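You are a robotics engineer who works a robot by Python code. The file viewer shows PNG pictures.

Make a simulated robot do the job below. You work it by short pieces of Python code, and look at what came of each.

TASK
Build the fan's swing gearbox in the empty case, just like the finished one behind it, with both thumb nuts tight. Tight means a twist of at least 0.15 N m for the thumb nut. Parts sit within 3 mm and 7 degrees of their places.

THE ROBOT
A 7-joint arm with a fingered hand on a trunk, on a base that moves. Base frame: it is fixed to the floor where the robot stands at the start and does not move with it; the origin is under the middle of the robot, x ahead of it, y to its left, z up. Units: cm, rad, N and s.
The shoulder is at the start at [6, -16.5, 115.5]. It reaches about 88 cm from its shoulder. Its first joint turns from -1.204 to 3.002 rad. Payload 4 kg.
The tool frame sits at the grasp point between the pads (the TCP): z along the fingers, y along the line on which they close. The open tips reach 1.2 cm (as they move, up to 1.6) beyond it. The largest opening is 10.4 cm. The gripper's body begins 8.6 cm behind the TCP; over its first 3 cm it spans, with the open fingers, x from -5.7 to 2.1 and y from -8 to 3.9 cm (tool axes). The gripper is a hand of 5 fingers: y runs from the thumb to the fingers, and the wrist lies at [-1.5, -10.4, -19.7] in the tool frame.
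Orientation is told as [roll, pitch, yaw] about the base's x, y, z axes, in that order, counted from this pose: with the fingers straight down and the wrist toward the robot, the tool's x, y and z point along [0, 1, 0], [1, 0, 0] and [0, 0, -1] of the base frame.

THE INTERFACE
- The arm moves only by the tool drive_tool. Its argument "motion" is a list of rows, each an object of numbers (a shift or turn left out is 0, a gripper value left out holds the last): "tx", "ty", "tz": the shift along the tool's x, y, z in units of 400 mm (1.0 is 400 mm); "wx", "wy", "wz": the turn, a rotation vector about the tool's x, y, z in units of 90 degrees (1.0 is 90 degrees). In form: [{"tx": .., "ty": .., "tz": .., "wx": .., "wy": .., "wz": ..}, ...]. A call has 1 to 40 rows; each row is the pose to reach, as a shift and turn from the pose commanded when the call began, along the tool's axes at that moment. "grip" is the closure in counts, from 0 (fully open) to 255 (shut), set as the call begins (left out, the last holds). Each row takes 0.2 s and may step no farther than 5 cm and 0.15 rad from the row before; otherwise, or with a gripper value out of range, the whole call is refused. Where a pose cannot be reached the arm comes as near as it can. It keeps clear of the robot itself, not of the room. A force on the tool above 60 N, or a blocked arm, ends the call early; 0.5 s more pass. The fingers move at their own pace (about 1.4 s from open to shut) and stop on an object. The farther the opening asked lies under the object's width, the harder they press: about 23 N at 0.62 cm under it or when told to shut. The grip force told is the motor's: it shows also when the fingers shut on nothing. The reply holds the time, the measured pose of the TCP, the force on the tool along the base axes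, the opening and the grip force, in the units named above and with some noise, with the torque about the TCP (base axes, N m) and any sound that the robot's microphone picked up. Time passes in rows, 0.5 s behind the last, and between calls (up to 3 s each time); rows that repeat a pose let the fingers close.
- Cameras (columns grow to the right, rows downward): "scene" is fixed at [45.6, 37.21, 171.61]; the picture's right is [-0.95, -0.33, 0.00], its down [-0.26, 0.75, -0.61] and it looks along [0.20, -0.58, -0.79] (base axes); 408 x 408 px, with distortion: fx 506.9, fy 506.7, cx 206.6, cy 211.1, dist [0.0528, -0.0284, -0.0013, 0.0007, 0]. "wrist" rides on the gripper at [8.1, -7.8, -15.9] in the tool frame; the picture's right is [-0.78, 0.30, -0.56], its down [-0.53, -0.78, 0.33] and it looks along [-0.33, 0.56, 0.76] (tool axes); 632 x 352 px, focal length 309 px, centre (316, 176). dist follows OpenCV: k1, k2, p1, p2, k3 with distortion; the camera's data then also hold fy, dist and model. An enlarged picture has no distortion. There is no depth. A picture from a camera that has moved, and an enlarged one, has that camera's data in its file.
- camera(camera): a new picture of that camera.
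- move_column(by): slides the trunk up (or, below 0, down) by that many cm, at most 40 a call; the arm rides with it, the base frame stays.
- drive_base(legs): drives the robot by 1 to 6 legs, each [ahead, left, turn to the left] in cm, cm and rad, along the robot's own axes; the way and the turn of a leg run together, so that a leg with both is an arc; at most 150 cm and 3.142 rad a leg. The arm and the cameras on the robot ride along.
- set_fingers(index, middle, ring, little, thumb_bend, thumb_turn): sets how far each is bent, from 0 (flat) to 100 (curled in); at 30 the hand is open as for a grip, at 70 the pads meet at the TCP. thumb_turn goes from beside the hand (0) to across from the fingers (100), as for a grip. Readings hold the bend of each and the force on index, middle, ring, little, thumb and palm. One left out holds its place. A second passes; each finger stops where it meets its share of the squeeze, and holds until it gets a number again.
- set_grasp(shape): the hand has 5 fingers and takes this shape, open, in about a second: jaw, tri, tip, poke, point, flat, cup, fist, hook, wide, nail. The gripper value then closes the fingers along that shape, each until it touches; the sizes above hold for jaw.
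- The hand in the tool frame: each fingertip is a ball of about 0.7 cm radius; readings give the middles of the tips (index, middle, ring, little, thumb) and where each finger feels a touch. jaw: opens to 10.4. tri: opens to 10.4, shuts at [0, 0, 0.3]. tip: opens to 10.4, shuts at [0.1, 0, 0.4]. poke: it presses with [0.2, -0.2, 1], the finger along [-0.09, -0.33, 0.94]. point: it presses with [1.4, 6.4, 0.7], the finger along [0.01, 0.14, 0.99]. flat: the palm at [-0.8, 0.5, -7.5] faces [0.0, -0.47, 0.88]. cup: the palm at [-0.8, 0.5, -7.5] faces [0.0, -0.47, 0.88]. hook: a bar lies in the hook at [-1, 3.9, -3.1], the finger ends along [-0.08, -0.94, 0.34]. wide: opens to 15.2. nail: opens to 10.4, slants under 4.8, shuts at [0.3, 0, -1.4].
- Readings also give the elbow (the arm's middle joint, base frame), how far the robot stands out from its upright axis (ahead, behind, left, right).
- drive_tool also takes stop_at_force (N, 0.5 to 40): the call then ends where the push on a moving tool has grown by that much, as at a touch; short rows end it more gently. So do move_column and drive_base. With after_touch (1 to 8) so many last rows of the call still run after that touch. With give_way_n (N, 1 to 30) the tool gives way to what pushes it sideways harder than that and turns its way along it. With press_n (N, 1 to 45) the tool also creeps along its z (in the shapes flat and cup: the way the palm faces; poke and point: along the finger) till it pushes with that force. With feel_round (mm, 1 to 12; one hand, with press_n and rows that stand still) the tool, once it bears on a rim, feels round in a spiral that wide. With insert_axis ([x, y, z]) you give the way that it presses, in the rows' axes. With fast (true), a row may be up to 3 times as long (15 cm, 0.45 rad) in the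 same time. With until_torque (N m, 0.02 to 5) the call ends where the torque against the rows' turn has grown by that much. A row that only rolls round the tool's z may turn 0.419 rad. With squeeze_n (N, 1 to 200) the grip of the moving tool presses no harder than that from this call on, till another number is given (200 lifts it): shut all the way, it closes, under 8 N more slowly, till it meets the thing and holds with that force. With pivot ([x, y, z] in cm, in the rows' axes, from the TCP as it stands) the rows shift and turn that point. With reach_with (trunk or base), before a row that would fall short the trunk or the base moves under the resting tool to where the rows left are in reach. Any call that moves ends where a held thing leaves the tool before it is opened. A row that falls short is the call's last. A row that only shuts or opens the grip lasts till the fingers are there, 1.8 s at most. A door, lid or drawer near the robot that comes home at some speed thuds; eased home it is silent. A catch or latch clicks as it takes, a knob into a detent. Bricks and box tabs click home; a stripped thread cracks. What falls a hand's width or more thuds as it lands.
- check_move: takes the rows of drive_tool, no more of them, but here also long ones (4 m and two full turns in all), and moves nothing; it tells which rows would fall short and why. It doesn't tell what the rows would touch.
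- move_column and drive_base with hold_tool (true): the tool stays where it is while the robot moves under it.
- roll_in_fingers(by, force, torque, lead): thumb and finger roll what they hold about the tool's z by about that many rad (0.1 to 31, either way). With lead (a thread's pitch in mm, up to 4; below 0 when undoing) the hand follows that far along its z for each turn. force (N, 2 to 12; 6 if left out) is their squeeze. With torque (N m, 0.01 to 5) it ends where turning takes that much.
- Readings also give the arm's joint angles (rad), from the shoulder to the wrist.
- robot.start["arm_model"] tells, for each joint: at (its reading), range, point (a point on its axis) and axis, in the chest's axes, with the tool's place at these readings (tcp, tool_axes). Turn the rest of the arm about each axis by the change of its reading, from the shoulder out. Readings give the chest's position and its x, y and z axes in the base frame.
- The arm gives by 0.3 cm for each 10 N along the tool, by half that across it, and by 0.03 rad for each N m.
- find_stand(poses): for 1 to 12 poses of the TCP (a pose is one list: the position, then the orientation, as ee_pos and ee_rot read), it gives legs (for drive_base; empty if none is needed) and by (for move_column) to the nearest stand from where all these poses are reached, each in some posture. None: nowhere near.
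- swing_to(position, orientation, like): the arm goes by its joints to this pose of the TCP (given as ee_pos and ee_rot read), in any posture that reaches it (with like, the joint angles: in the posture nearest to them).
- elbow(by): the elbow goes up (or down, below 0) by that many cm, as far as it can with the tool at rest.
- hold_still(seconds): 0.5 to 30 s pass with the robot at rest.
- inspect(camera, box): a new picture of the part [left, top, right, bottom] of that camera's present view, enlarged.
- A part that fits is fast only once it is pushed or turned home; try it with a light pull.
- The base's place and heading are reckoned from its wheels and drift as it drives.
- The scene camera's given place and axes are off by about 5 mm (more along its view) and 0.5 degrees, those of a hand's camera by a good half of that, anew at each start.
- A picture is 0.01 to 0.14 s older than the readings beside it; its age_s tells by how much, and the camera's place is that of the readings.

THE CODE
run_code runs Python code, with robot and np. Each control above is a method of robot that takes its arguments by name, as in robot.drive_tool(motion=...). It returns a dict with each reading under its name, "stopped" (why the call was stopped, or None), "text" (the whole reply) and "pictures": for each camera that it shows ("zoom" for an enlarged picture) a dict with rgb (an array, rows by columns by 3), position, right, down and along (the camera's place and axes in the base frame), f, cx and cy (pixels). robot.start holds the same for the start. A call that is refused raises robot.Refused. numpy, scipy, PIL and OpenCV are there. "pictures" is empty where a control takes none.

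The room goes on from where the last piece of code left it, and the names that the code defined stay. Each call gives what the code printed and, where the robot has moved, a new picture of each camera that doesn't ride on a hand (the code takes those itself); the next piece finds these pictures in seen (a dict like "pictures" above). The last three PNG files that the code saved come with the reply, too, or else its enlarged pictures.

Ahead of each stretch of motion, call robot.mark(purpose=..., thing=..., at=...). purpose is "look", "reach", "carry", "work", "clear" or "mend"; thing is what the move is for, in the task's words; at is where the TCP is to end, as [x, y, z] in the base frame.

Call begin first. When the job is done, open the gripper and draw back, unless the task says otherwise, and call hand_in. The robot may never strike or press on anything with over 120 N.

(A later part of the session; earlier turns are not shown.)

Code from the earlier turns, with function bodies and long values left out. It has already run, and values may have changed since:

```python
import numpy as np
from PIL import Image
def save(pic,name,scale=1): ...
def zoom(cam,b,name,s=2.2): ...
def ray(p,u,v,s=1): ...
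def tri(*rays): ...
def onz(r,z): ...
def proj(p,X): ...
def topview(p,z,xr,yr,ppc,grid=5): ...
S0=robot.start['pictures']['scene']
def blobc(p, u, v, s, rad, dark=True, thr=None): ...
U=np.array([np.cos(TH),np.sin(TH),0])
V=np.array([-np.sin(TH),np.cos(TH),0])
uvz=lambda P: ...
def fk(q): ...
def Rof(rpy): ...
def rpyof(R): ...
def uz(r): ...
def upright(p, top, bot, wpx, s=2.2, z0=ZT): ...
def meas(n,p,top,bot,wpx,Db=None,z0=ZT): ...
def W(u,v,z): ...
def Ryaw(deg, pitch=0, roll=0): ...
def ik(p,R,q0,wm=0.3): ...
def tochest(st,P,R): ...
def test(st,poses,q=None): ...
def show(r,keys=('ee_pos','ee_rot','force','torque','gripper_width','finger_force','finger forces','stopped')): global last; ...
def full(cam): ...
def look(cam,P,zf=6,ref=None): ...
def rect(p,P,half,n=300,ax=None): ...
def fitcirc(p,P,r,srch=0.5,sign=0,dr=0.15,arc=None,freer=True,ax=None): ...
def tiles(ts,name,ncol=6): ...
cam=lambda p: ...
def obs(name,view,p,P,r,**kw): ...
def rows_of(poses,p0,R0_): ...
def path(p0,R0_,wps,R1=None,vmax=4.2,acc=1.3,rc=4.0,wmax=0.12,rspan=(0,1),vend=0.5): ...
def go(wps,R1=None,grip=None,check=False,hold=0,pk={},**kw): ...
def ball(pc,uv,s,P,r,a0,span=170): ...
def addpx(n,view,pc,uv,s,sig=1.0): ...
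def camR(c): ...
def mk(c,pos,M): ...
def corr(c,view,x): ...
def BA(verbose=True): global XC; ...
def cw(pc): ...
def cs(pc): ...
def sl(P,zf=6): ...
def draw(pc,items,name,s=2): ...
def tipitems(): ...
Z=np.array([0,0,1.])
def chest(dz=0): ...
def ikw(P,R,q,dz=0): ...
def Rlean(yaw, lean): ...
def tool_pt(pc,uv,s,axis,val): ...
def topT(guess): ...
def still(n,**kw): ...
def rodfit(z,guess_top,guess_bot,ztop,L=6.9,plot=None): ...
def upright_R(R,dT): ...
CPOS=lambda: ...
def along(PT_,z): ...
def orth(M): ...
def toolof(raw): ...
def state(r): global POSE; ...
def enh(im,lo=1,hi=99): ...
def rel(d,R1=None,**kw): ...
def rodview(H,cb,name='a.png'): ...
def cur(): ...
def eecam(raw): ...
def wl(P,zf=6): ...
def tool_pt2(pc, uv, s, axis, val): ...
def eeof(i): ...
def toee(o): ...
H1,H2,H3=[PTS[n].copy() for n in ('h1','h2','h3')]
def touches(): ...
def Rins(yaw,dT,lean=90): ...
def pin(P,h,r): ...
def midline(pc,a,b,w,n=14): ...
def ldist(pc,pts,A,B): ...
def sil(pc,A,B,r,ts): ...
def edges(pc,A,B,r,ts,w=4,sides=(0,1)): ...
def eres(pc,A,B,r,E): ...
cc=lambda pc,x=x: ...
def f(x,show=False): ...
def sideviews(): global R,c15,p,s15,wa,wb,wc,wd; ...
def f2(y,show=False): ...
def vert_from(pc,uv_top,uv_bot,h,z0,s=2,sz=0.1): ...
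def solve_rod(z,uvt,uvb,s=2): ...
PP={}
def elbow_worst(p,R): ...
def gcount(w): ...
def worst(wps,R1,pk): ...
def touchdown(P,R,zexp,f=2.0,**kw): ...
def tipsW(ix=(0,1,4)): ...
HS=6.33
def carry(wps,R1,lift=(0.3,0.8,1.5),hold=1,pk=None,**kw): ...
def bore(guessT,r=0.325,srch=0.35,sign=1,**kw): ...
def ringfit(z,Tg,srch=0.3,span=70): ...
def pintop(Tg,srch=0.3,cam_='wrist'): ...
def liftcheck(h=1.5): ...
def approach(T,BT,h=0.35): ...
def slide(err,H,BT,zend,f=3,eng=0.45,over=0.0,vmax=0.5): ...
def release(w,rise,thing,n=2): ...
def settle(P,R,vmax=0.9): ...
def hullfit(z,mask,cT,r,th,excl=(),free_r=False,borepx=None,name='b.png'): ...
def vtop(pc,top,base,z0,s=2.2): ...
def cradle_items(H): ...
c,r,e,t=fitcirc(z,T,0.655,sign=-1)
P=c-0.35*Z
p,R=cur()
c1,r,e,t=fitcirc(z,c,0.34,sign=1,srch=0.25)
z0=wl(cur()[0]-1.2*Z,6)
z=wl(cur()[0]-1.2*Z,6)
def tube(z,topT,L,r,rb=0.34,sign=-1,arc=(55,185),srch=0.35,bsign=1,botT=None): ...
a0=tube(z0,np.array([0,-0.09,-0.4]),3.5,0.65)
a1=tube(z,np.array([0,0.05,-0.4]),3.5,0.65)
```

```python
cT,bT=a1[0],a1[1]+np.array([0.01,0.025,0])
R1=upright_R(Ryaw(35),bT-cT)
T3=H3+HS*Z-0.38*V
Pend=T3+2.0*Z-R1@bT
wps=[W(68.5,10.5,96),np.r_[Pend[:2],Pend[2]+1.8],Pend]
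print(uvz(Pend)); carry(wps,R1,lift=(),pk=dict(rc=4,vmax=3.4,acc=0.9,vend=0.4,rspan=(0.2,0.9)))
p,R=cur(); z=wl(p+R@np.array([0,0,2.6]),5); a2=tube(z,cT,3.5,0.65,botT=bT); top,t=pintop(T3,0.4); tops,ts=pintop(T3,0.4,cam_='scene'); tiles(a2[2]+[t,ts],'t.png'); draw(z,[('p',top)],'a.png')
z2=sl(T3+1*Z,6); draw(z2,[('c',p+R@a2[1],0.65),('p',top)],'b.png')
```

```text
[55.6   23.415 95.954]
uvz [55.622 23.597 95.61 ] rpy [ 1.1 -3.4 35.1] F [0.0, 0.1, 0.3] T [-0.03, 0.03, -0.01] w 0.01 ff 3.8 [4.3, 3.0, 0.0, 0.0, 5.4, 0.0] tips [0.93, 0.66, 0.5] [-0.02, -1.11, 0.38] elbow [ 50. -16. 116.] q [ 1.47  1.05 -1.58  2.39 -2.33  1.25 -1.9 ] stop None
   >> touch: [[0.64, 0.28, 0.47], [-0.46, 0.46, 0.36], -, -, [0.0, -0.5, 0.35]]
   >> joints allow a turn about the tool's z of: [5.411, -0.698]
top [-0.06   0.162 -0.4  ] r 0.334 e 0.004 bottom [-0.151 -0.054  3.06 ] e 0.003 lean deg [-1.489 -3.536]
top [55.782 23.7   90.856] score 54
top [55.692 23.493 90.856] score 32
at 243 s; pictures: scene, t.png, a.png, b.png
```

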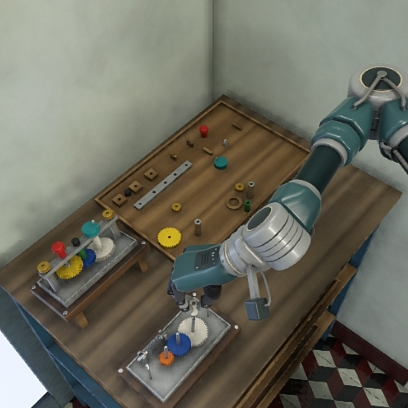

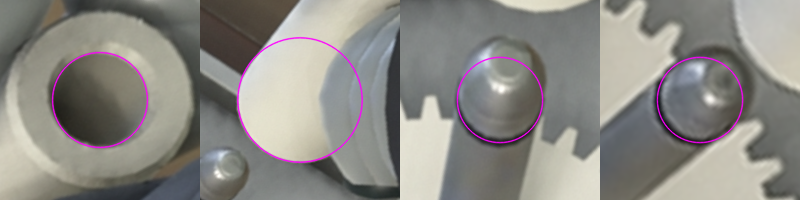

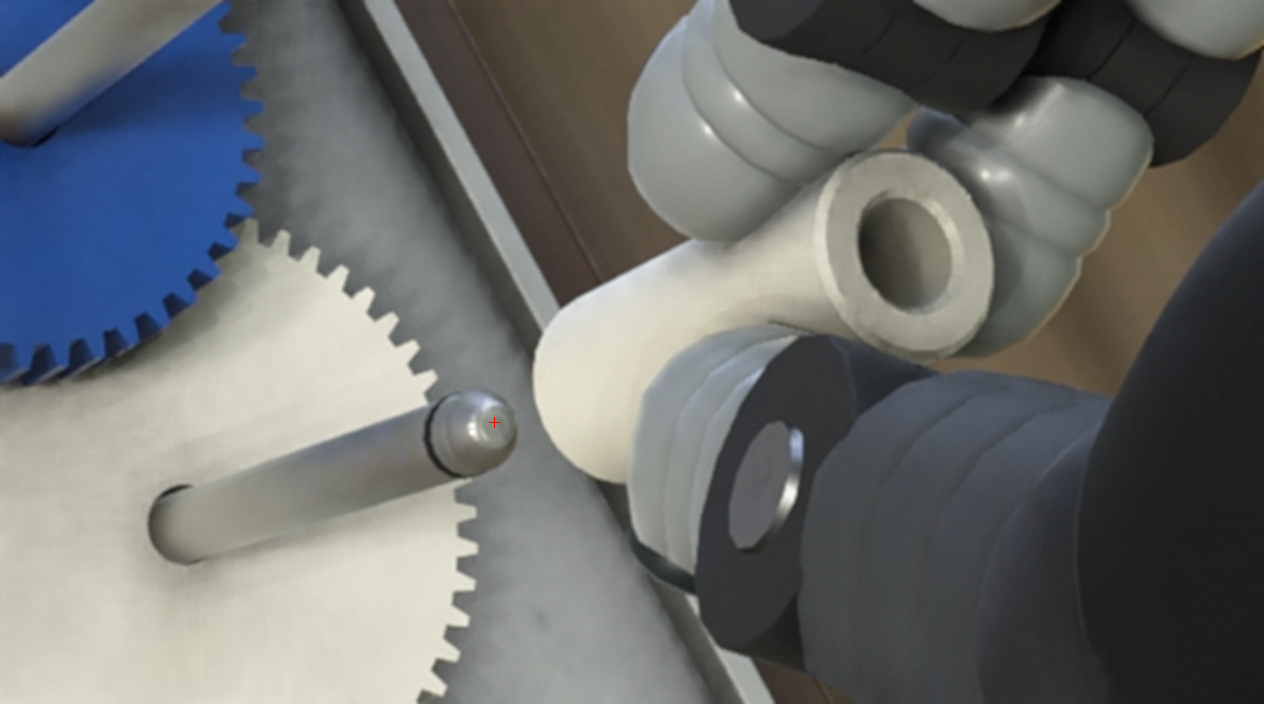

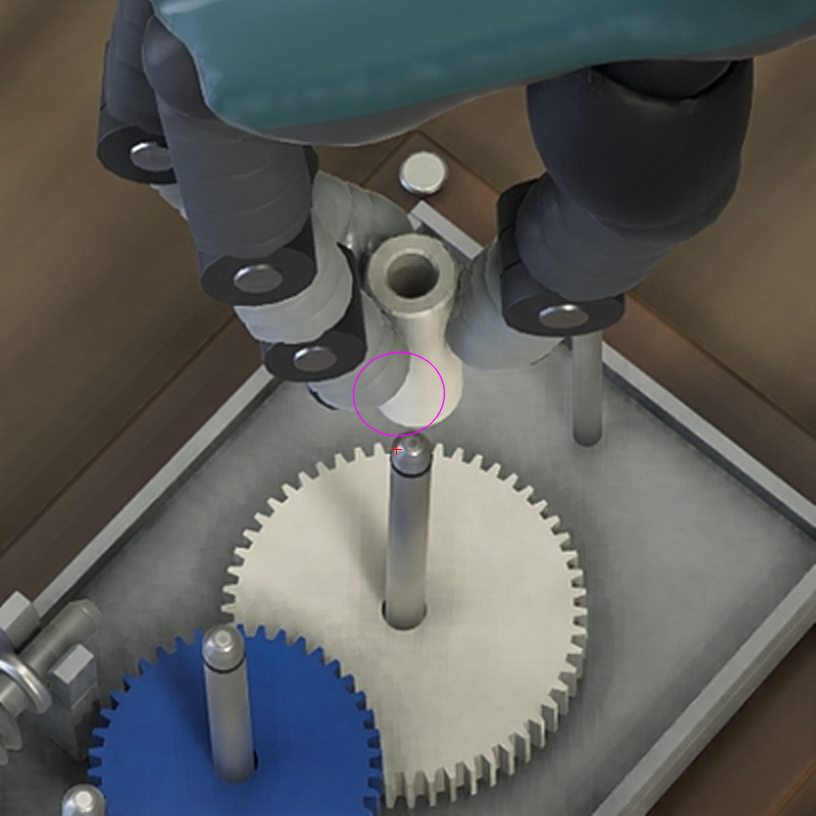

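```python
cT,bT=a2[0],a2[1]+np.array([0.01,0.025,0]); off=top-tops; print('off',uvz(off))
err=approach(top,bT,h=0.45)
p,R=cur(); z=wl(p+R@np.array([0,0,2.6]),6); draw(z,[('p',top),('c',top-0.47*Z,0.3),('c',p+R@bT,0.65,(0,255,0))],'a.png')
z2=sl(T3+1*Z,6); draw(z2,[('c',p+R@bT-off,0.65),('p',tops)],'b.png')
```

```text
off [0.09  0.207 0.   ]
uvz [55.53  23.722 94.53 ] rpy [ 1.1 -3.4 35.1] F [-0.6, 0.0, 0.4] T [-0.05, 0.0, -0.03] w 0.01 ff 3.9 [4.2, 3.1, 0.0, 0.0, 5.4, 0.0] tips [0.93, 0.66, 0.5] [-0.02, -1.11, 0.38] elbow [ 50. -16. 115.] q [ 1.44  1.04 -1.59  2.38 -2.37  1.24 -1.89] stop None
   >> touch: [[0.64, 0.27, 0.39], [-0.56, 0.48, 0.44], -, -, [-0.01, -0.55, 0.5]]
   >> joints allow a turn about the tool's z of: [5.236, -0.698]
to go [ 0.077 -0.045 -0.575]
at 244 s; pictures: scene, a.png, b.png
```

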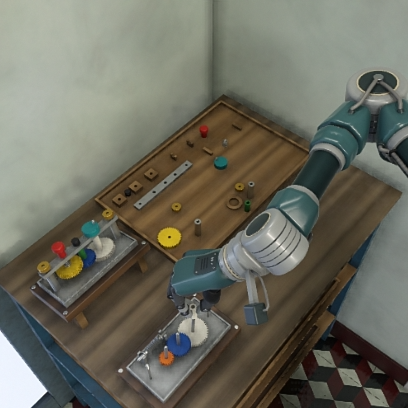

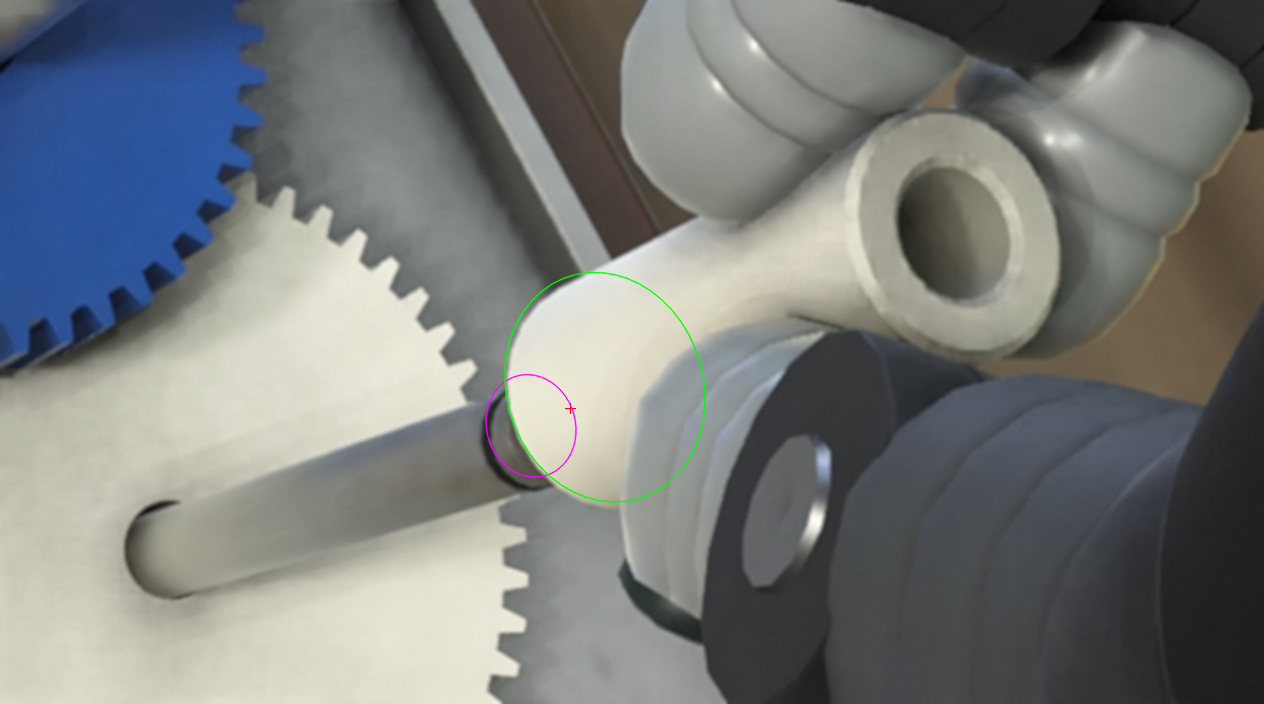

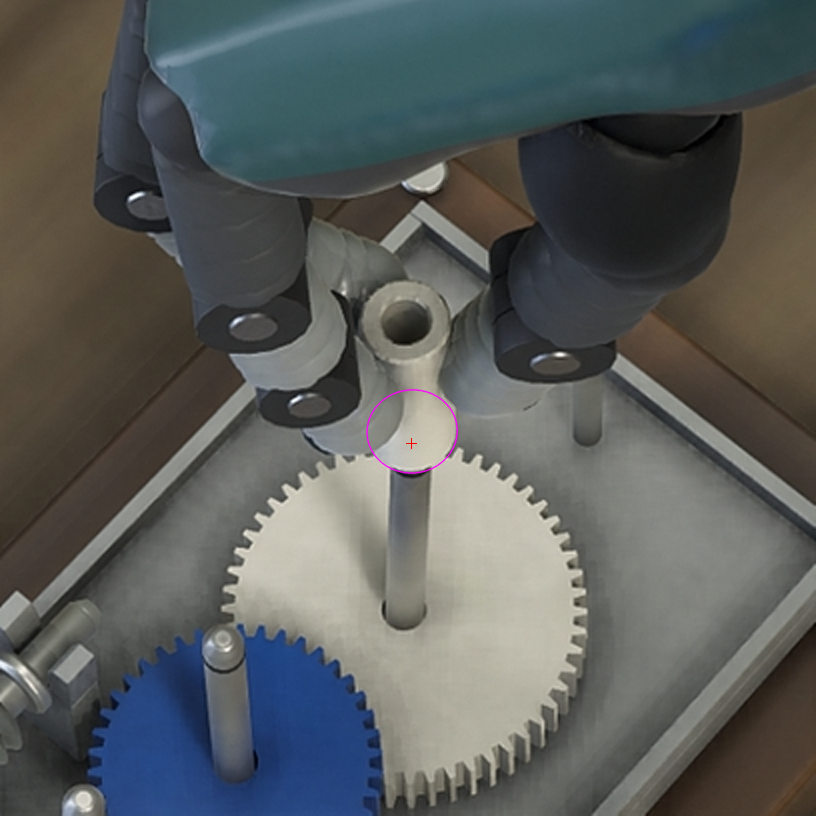

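```python
slide(err,H3+off,bT,H3[2]+0.9,f=2.5,eng=0.7,over=0.15,vmax=0.7)
p,R=cur(); z2=sl(T3-1*Z,6); draw(z2,[('c',H3+4.4*Z,0.65),('p',H3+HS*Z)],'b.png')
z=wl(p+R@np.array([0,0,1]),4); draw(z,[],'a.png')
```

```text
uvz [55.779 23.907 88.51 ] rpy [ 1.1 -3.4 35.1] F [-1.2, 0.1, 1.9] T [-0.01, 0.02, -0.01] w 0.0 ff 4.2 [4.3, 3.0, 0.1, 0.1, 6.0, 0.0] tips [0.93, 0.66, 0.5] [-0.02, -1.11, 0.38] elbow [ 50. -16. 112.] q [ 1.3   1.01 -1.66  2.32 -2.57  1.16 -1.84] stop stopped in row 12: the force on the tool changed by as much as was asked; the commanded pose now lies on the row's line, as far along as the tool got
   >> touch: [[0.56, 0.27, 0.45], [-0.55, 0.55, 0.37], -, -, [0.1, -0.53, 0.38]]
   >> joints allow a turn about the tool's z of: [5.411, -0.698]
   >> stopped in row 12: the force on the tool changed by as much as was asked; the commanded pose now lies on the row's line, as far along as the tool got
part bottom over floor 0.89, aimed 0.90
at 248 s; pictures: scene, b.png, a.png
```

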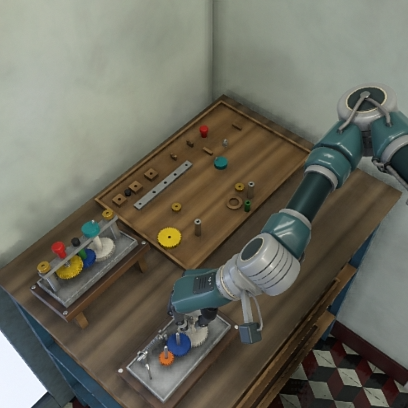

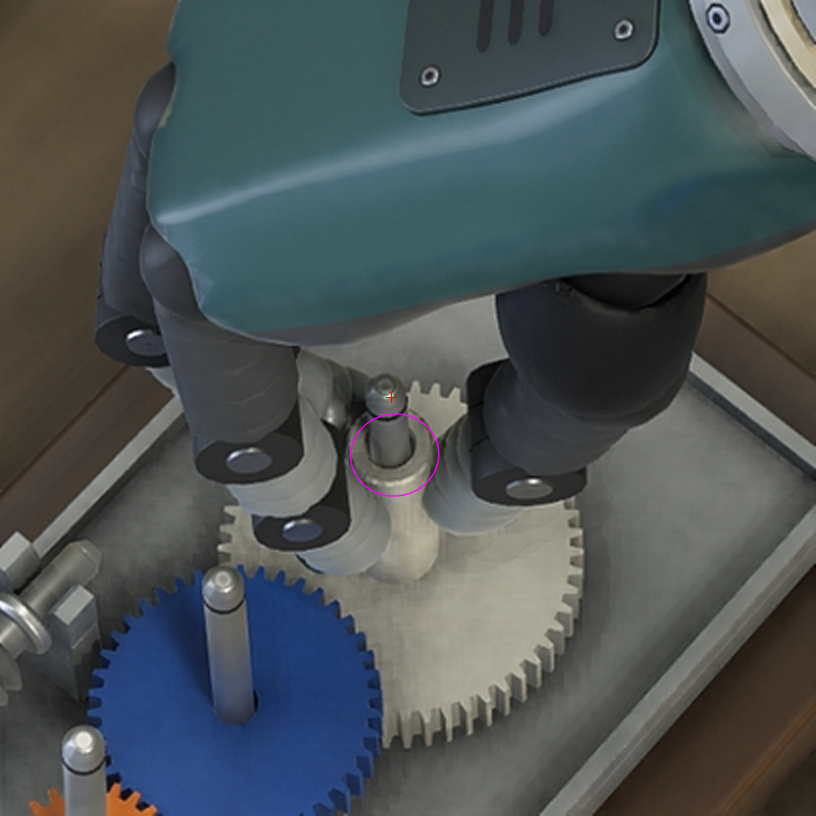

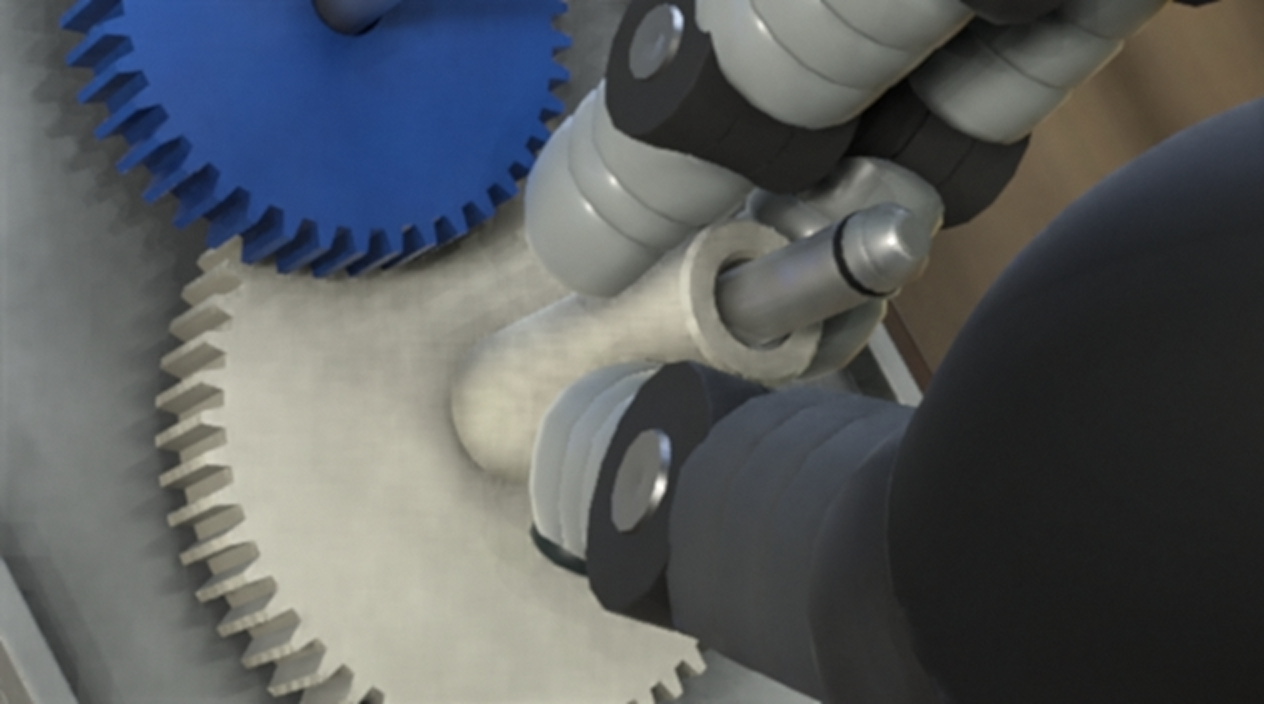

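```python
def letgo(w,thing,rise=4,n=2):
    p,R=cur(); robot.mark(purpose='clear',thing=thing,at=list(p+rise*Z))
    state(robot.drive_tool(motion=rows_of([(p,R)]*n,p,R),grip=gcount(w)))
letgo(1.7,'white sleeve')
def nextpart(name,thing,yaw,w,hover=2.4,via=(),up=4.5,zt=95,top=None,dz=-0.35):
    p,R=cur(); T=PP[name] if top is None else top; R1=Ryaw(yaw); Ph=T+hover*Z
    robot.mark(purpose='reach',thing=thing,at=list(T+dz*Z))
    ps=path(p,R,[p+up*Z],R,vmax=2.4,acc=0.8,vend=0.6)
    ps=[(p+h*Z,R) for h in (0.6,1.7,3.2)]
    k=dict(rc=4,vmax=3.8,acc=1.0,vend=0.5,rspan=(0.1,0.88))
    q=path(ps[-1][0],R,[np.r_[p[:2],max(zt,p[2]+up)]]+list(via)+[np.r_[Ph[:2],max(zt-1.5,Ph[2]+2)],Ph],R1,**k)
    ps+=q[1:] if np.linalg.norm(q[1][0]-ps[-1][0])<3 else q
    ps+=[ps[-1]]; ew=min(elbow_worst(a,b) for a,b in ps); assert ew>-28.6,ew
    return state(robot.drive_tool(motion=rows_of(ps,p,R),**({} if w is None else dict(grip=gcount(w)))))
nextpart('spacerA','grey spacer',0,2.7)
T=PP['spacerA']; z=wl(T,6); c,r,e,t=fitcirc(z,T,0.7,sign=0); c2,r2,e2,t2=fitcirc(z,T,0.28,sign=1); print(uvz(c),r,e,uvz(c2),r2,e2); 
tp=[pintop(H+HS*Z,0.6,cam_='scene') for H in (H1,H2,H3)]; tiles([t,t2]+[a[1] for a in tp],'t.png')
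z2=sl(H2+3*Z,4); draw(z2,[('p',H+HS*Z) for H in (H1,H2,H3)],'b.png')
```

```text
uvz [55.766 23.859 88.46 ] rpy [ 1.1 -3.4 35.1] F [-0.6, 0.2, 0.1] T [0.0, 0.02, -0.01] w 1.76 ff 0.1 [0.0, 0.1, 0.0, 0.0, 0.0, 0.1] tips [0.77, 1.47, 0.35] [-0.03, -1.66, 0.25] elbow [ 50. -16. 112.] q [ 1.3   1.01 -1.66  2.33 -2.57  1.16 -1.84] stop None
   >> mean force: [-0.01, 0.07, 0.75]
   >> joints allow a turn about the tool's z of: [5.411, -0.698]
uvz [70.446  5.609 89.69 ] rpy [0.  0.2 0.1] F [0.3, 0.2, 0.4] T [0.04, 0.0, 0.01] w 2.66 ff 0.0 [0.1, 0.0, 0.1, 0.0, 0.0, 0.0] tips [0.77, 2.04, 0.39] [0.01, -2.06, 0.22] elbow [ 44. -23. 115.] q [ 1.32  1.3  -1.54  2.02 -2.35  1.16 -1.85] stop None
   >> joints allow a turn about the tool's z of: [5.236, -0.698]
[70.448  5.774 87.209] 0.6960131323019815 0.0025201091653497265 [70.45   5.769 87.209] 0.2836424528274116 0.0015252841376210968
top [55.577 30.517 90.857] score 26
top [55.717 27.486 90.856] score 29
top [55.798 23.829 90.856] score 30
at 252 s; pictures: scene, t.png, b.png
```

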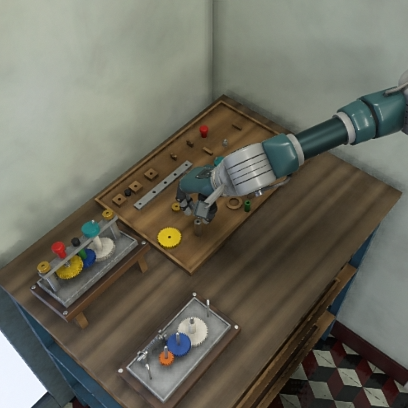

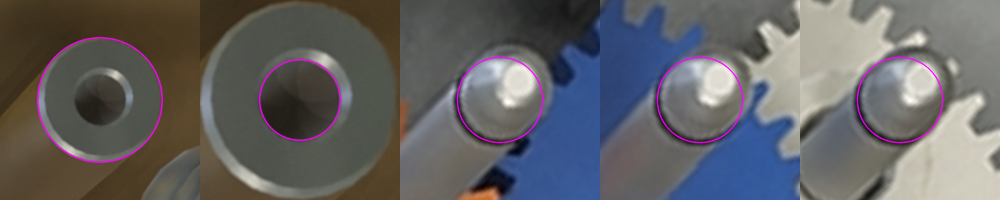

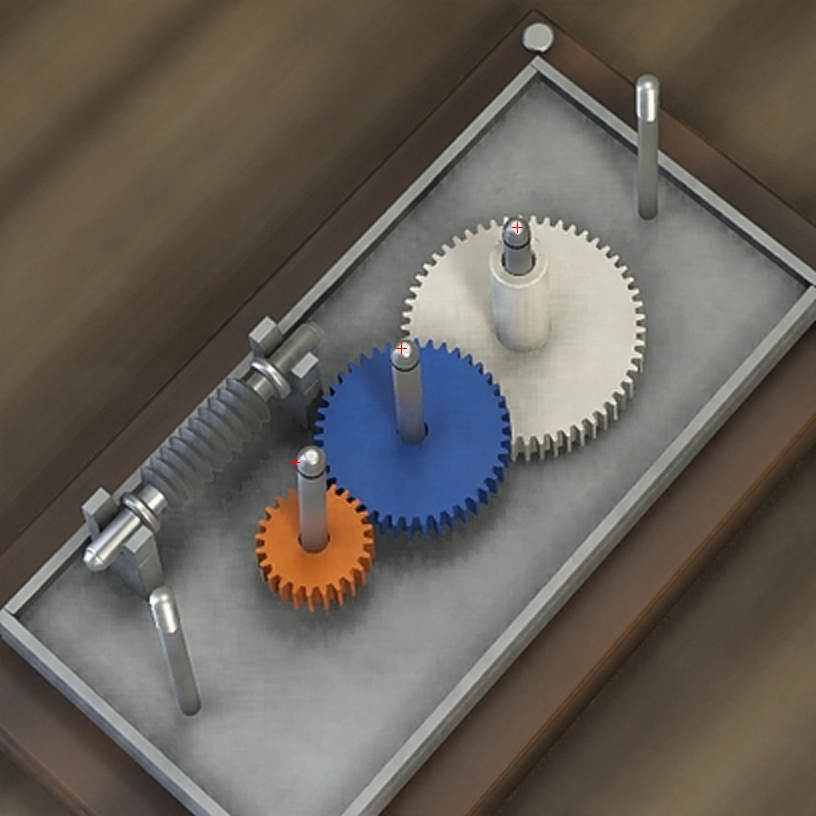

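```python
R=Ryaw(0); P=c2-0.35*Z-R@np.array([-0.05,0.1,0]); settle(P,R); p,R=cur(); print('obj in tool',R.T@(c2-p))
z0=wl(p-1.7*Z,5); a0=tube(z0,R.T@(c2-p),4.46,0.7,rb=0.28,sign=0); tiles(a0[2],'t.png'); draw(z0,[],'a.png')
```

```text
uvz [70.392  5.964 86.82 ] rpy [0.  0.1 0.1] F [0.1, 0.1, -0.2] T [0.03, 0.01, 0.01] w 2.66 ff 0.0 [0.0, 0.0, 0.1, 0.0, 0.0, 0.0] tips [0.77, 2.04, 0.39] [0.01, -2.06, 0.22] elbow [ 44. -22. 115.] q [ 1.29  1.27 -1.6   1.98 -2.43  1.11 -1.79] stop None
   >> joints allow a turn about the tool's z of: [5.236, -0.698]
obj in tool [-0.195  0.056 -0.389]
top [-0.16   0.039 -0.389] r 0.282 e 0.002 bottom [-0.21   0.012  4.031] e 0.007 lean deg [-0.648 -0.347]
at 254 s; pictures: scene, t.png, a.png
```

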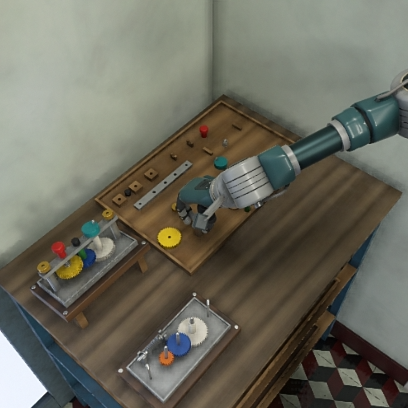

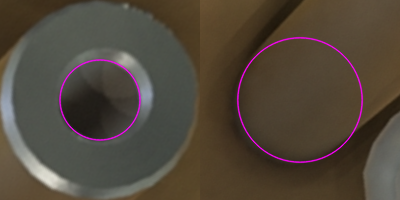

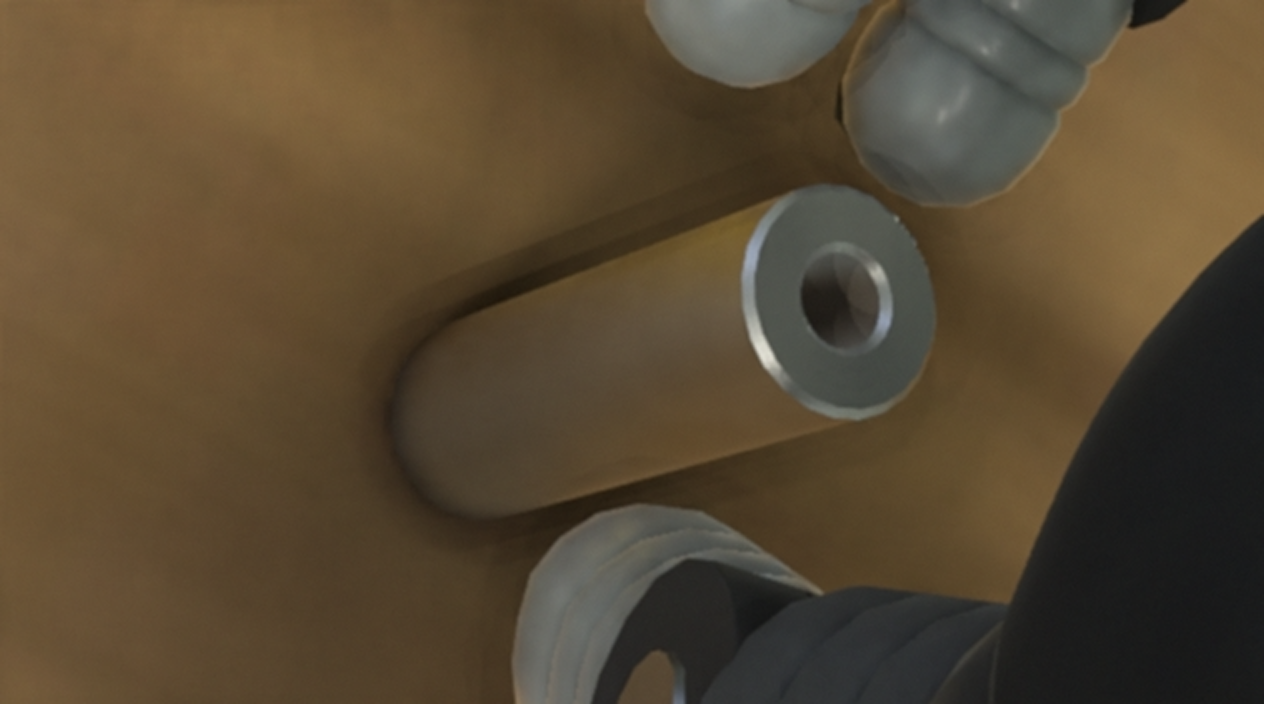

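```python
p,R=cur(); a=p-0.08*V-0.04*U
state(robot.drive_tool(motion=rows_of([(a,R)]*6,p,R),grip=255,squeeze_n=4))
robot.mark(purpose='carry',thing='grey spacer',at=list(H3-4.4*V+4.1*Z))
print(liftcheck(1.5))
z=wl(cur()[0]-1.7*Z,5); a1=tube(z,np.array([-0.06,0.12,-0.39]),4.46,0.7,rb=0.28,sign=0); tiles(a1[2],'t.png'); draw(z,[],'a.png')
```

```text
uvz [70.396  5.901 86.98 ] rpy [0.  0.1 0.1] F [-0.3, -0.2, 0.1] T [-0.04, -0.01, -0.01] w 0.33 ff 4.3 [2.7, 2.5, 0.1, 0.0, 4.3, 0.0] tips [0.91, 0.87, 0.49] [-0.02, -1.11, 0.31] elbow [ 44. -22. 115.] q [ 1.29  1.28 -1.6   1.99 -2.43  1.11 -1.79] stop None
   >> mean force: [-0.14, 0.16, 0.19]
   >> touch: [[0.48, 0.48, 0.38], [-0.55, 0.49, 0.39], -, -, [0.03, -0.56, 0.28]]
   >> joints allow a turn about the tool's z of: [5.236, -0.698]
uvz [70.367  5.836 88.31 ] rpy [0.  0.1 0.1] F [-0.3, -1.0, -0.6] T [0.0, 0.01, -0.01] w 0.33 ff 3.7 [2.6, 2.6, 0.0, 0.0, 4.3, 0.1] tips [0.89, 0.85, 0.48] [-0.02, -1.11, 0.31] elbow [ 44. -22. 115.] q [ 1.31  1.29 -1.58  2.   -2.4   1.13 -1.82] stop None
   >> touch: [[0.44, 0.44, 0.39], [-0.56, 0.51, 0.36], -, -, [0.05, -0.62, 0.32]]
   >> joints allow a turn about the tool's z of: [5.236, -0.698]
True
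top [-0.003  0.132 -0.39 ] r 0.278 e 0.002 bottom [ 0.027 -0.072  4.03 ] e 0.002 lean deg [ 0.394 -2.612]
at 257 s; pictures: scene, t.png, a.png
```

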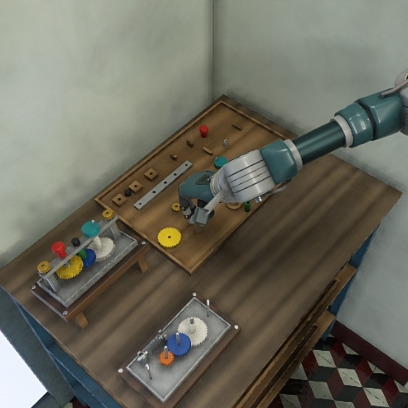

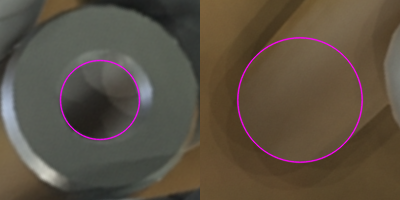

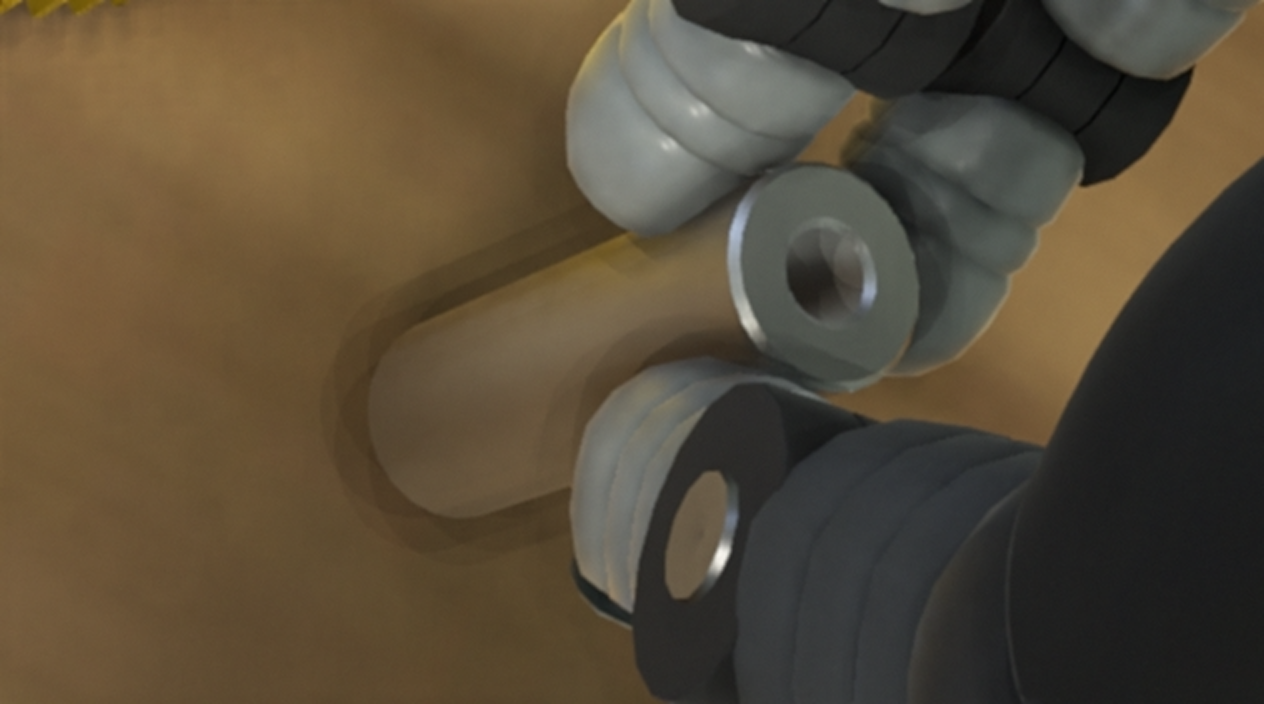

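```python
SR=H3-4.4*V; SL=H1+3.9*V
cT,bT=a1[0],a1[1]+np.array([0.02,0.025,0])
R1=upright_R(Ryaw(35),bT-cT)
TS=SR+6.5*Z
Pend=TS+2.0*Z-R1@bT+0.08*U+0.1*V
wps=[W(69.5,6.5,97),np.r_[Pend[:2],Pend[2]+1.8],Pend]
print(uvz(Pend)); carry(wps,R1,lift=(),pk=dict(rc=4,vmax=3.4,acc=0.9,vend=0.4,rspan=(0.2,0.9)))
p,R=cur(); z=wl(p+R@np.array([0,0,3.2]),5); a2=tube(z,cT,4.46,0.7,rb=0.28,sign=0,botT=bT); tiles(a2[2],'t.png')
zw=wl(TS-1.5*Z,6); draw(zw,[('l',[SR,TS]),('c',TS-0.25*Z,0.25),('c',SR,0.25)],'a.png')
z2=sl(TS-1*Z,6); draw(z2,[('c',p+R@a2[1],0.7),('l',[SR,TS])],'b.png')
```

```text
[55.75  19.473 97.095]
uvz [55.575 19.57  97.11 ] rpy [-0.8 -2.6 34.9] F [-0.3, 0.7, -0.9] T [0.01, 0.01, 0.02] w 0.37 ff 3.4 [3.4, 2.2, 0.0, 0.1, 4.7, 0.0] tips [0.91, 0.9, 0.36] [-0.02, -1.11, 0.31] elbow [ 47. -20. 116.] q [ 1.39  1.17 -1.45  2.44 -2.27  1.27 -2.02] stop None
   >> touch: [[0.62, 0.51, 0.39], [-0.58, 0.4, 0.4], -, -, [0.0, -0.61, 0.29]]
   >> joints allow a turn about the tool's z of: [5.411, -0.524]
top [ 0.002  0.126 -0.39 ] r 0.279 e 0.003 bottom [ 0.109 -0.039  4.03 ] e 0.004 lean deg [ 1.373 -2.113]
at 260 s; pictures: scene, t.png, a.png, b.png
```

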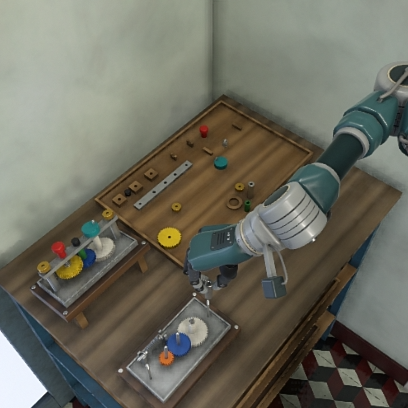

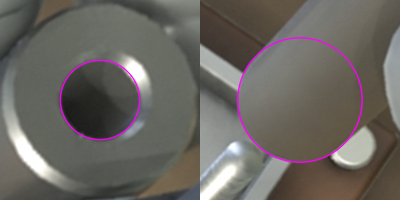

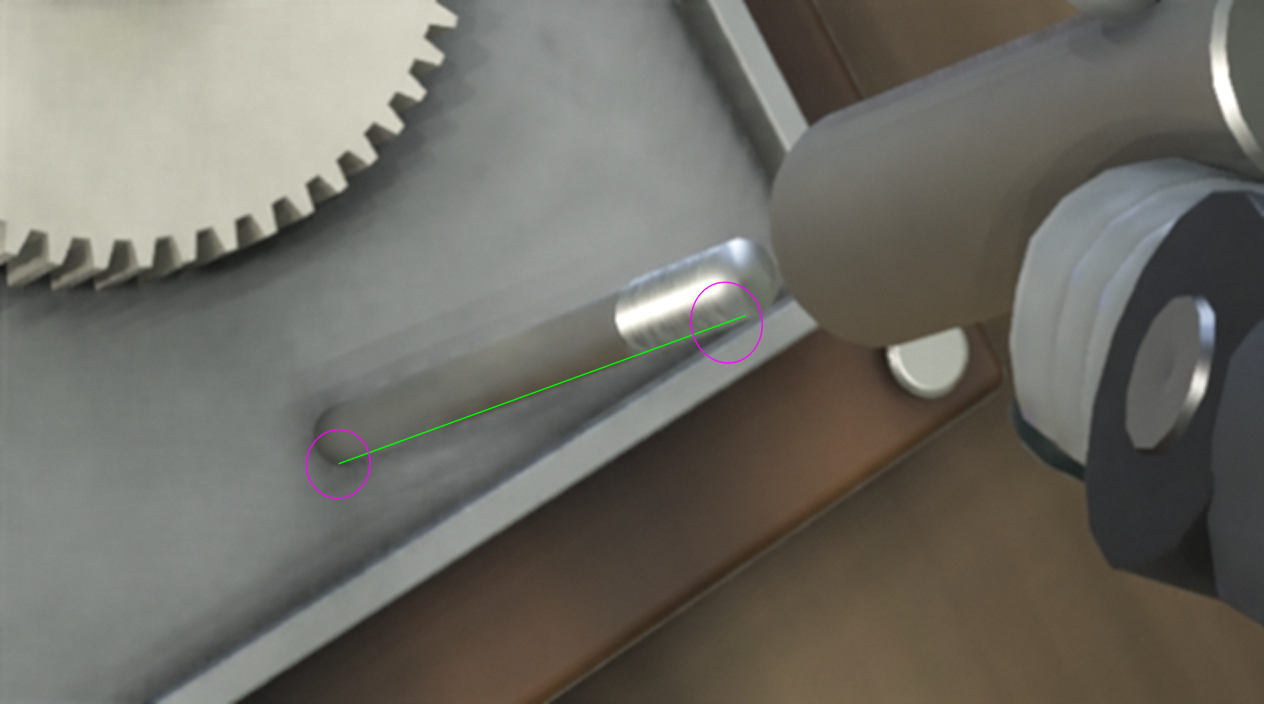

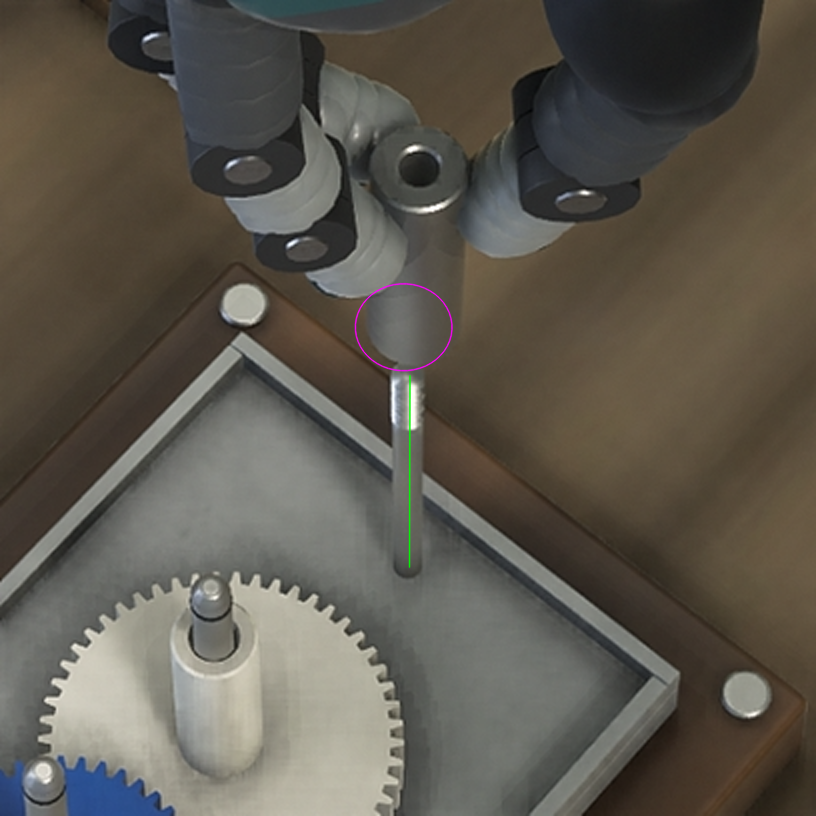

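```python
b=onz(ray(zw,346,431,2),SR[2]); t_=onz(ray(zw,742,278,2),SR[2]+6.25); print(uvz(b),uvz(t_))
o,d=ray(zw,742,278,2); s=((b-o)[:2]@d[:2])/(d[:2]@d[:2]); print('dome centre h',(o+s*d)[2]-SR[2])
B=p+R@a2[1]; print('bottom (wrist)',uvz(B),'top',uvz(p+R@a2[0]))
cs_,r_,e_,t1=fitcirc(z2,p+R@a2[0],0.28,sign=1,srch=0.4); print('scene top',uvz(cs_))
print('scene bottom',uvz(onz(ray(z2,414,320,2),B[2])),'scene stud',uvz(onz(ray(z2,408,562,2),SR[2])),uvz(onz(ray(z2,408,381,2),SR[2]+6.25)))
zz=cs(robot.inspect(camera='scene',box=[190,275,228,313])['pictures']['zoom']); im=draw(zz,[],None); Image.fromarray(np.clip((im.astype(float)-40)*2.2,0,255).astype(np.uint8)).save('b.png')
```

```text
[55.931 19.618 84.526] [56.002 19.623 90.776]
dome centre h 6.3719748777597545
bottom (wrist) [55.667 19.697 93.041] top [55.659 19.638 97.505]
scene top [55.579 19.468 97.505]
scene bottom [55.614 19.518 93.041] scene stud [55.829 19.388 84.526] [55.794 19.438 90.776]
at 260 s; pictures: b.png
```

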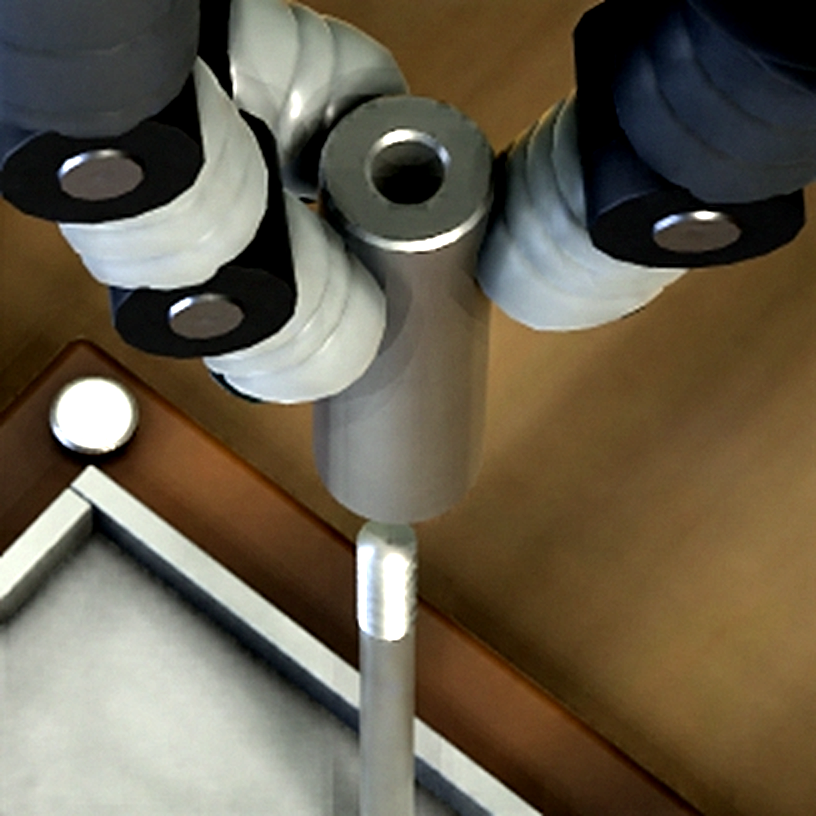

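```python
cT,bT=a2[0],a2[1]; top=W(55.92,19.61,SR[2]+6.55)
err=approach(top,bT,h=0.5)
def chk(top,bT,r,rs=0.25,box=None):
    p,R=cur(); zw=wl(top-1.2*Z,6); draw(zw,[('l',[top-6.5*Z,top]),('c',top-0.25*Z,rs),('c',top-6.55*Z,rs),('c',p+R@bT,r,(0,255,255))],'a.png')
    u,v=proj(S0,top); zz=cs(robot.inspect(camera='scene',box=[int(u-19),int(v-19),int(u+19),int(v+19)])['pictures']['zoom']); im=draw(zz,[],None); Image.fromarray(np.clip((im.astype(float)-40)*2.0,0,255).astype(np.uint8)).save('b.png'); return zw,zz
zw,zz=chk(top,bT,0.7)
```

```text
uvz [55.912 19.369 95.56 ] rpy [-0.8 -2.6 34.9] F [0.1, -0.3, -0.1] T [-0.03, -0.05, -0.04] w 0.37 ff 3.8 [3.3, 2.2, 0.1, 0.0, 4.7, 0.1] tips [0.91, 0.9, 0.36] [-0.02, -1.11, 0.31] elbow [ 47. -20. 115.] q [ 1.35  1.17 -1.47  2.43 -2.32  1.24 -2.02] stop None
   >> touch: [[0.57, 0.52, 0.45], [-0.48, 0.45, 0.39], -, -, [0.06, -0.63, 0.23]]
   >> joints allow a turn about the tool's z of: [5.411, -0.524]
to go [-0.084  0.113 -0.415]
at 261 s; pictures: scene, a.png, b.png
```

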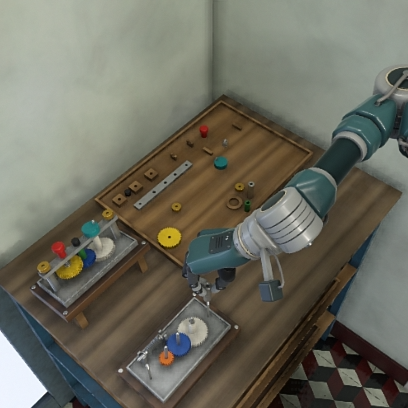

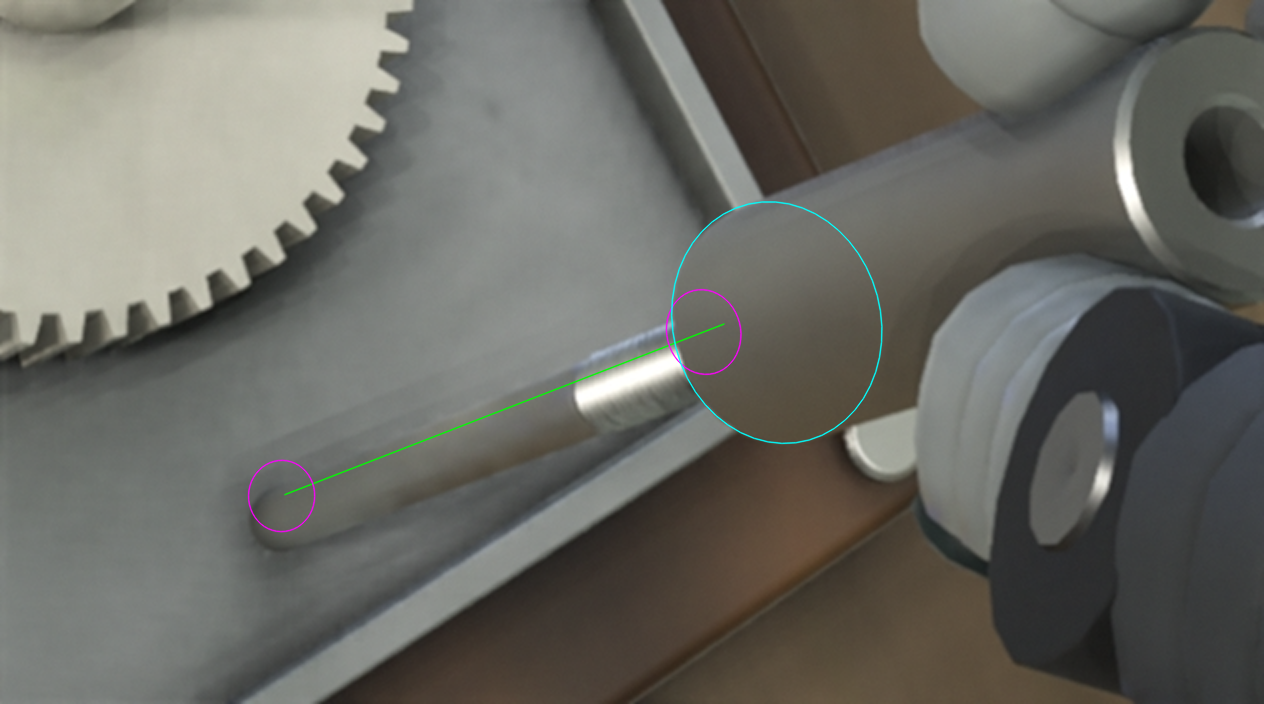

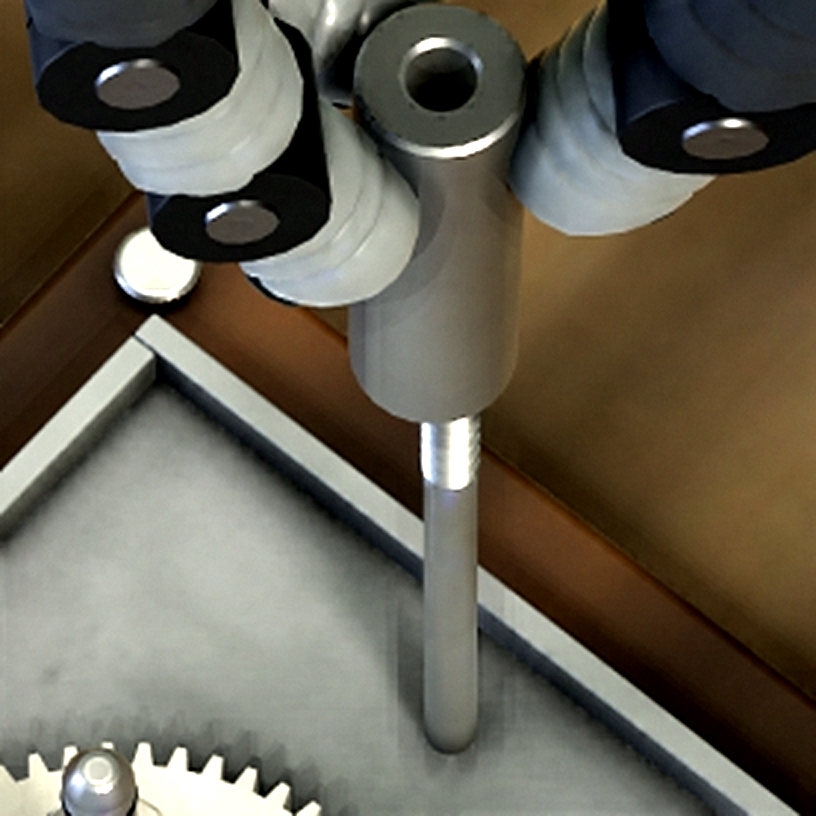

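```python
p,R=cur(); b=onz(ray(zw,284,513,2),SR[2]); m=onz(ray(zw,610,389,2),SR[2]+5.25); B=p+R@bT; print(uvz(b),uvz(m),uvz(B),uvz(b-B))
print('scene',uvz(onz(ray(zz,451,729,2),SR[2])-onz(ray(zz,434,345,2),B[2])))
```

```text
[55.879 19.492 84.526] [55.772 19.512 89.776] [56.004 19.497 91.491] [-0.125 -0.005 -6.965]
scene [-0.189 -0.006 -6.965]
at 261 s; pictures: none, as the robot has not moved
```

```python
err=-0.16*U-0.42*Z
slide(err,B+err,bT,SR[2],f=3,eng=0.7,over=0.15,vmax=0.7)
p,R=cur(); z2=sl(SR+3*Z,6); draw(z2,[],'b.png')
z=wl(p+R@np.array([0,0,1.5]),4); draw(z,[],'a.png')
```

```text
uvz [55.692 19.326 88.58 ] rpy [-0.8 -2.6 34.9] F [1.6, 0.2, 2.3] T [0.03, -0.02, -0.02] w 0.33 ff 3.9 [3.9, 2.8, 0.1, 0.1, 4.3, 0.1] tips [0.91, 0.9, 0.36] [-0.02, -1.11, 0.31] elbow [ 47. -20. 113.] q [ 1.26  1.15 -1.63  2.38 -2.56  1.13 -1.92] stop stopped in row 14: the force on the tool changed by as much as was asked; the commanded pose now lies on the row's line, as far along as the tool got
   >> touch: [[0.7, 0.45, 0.42], [-0.48, 0.45, 0.35], -, -, [0.05, -0.62, 0.32]]
   >> joints allow a turn about the tool's z of: [5.411, -0.698]
   >> stopped in row 14: the force on the tool changed by as much as was asked; the commanded pose now lies on the row's line, as far along as the tool got
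part bottom over floor -0.01, aimed -0.00
at 265 s; pictures: scene, b.png, a.png
```

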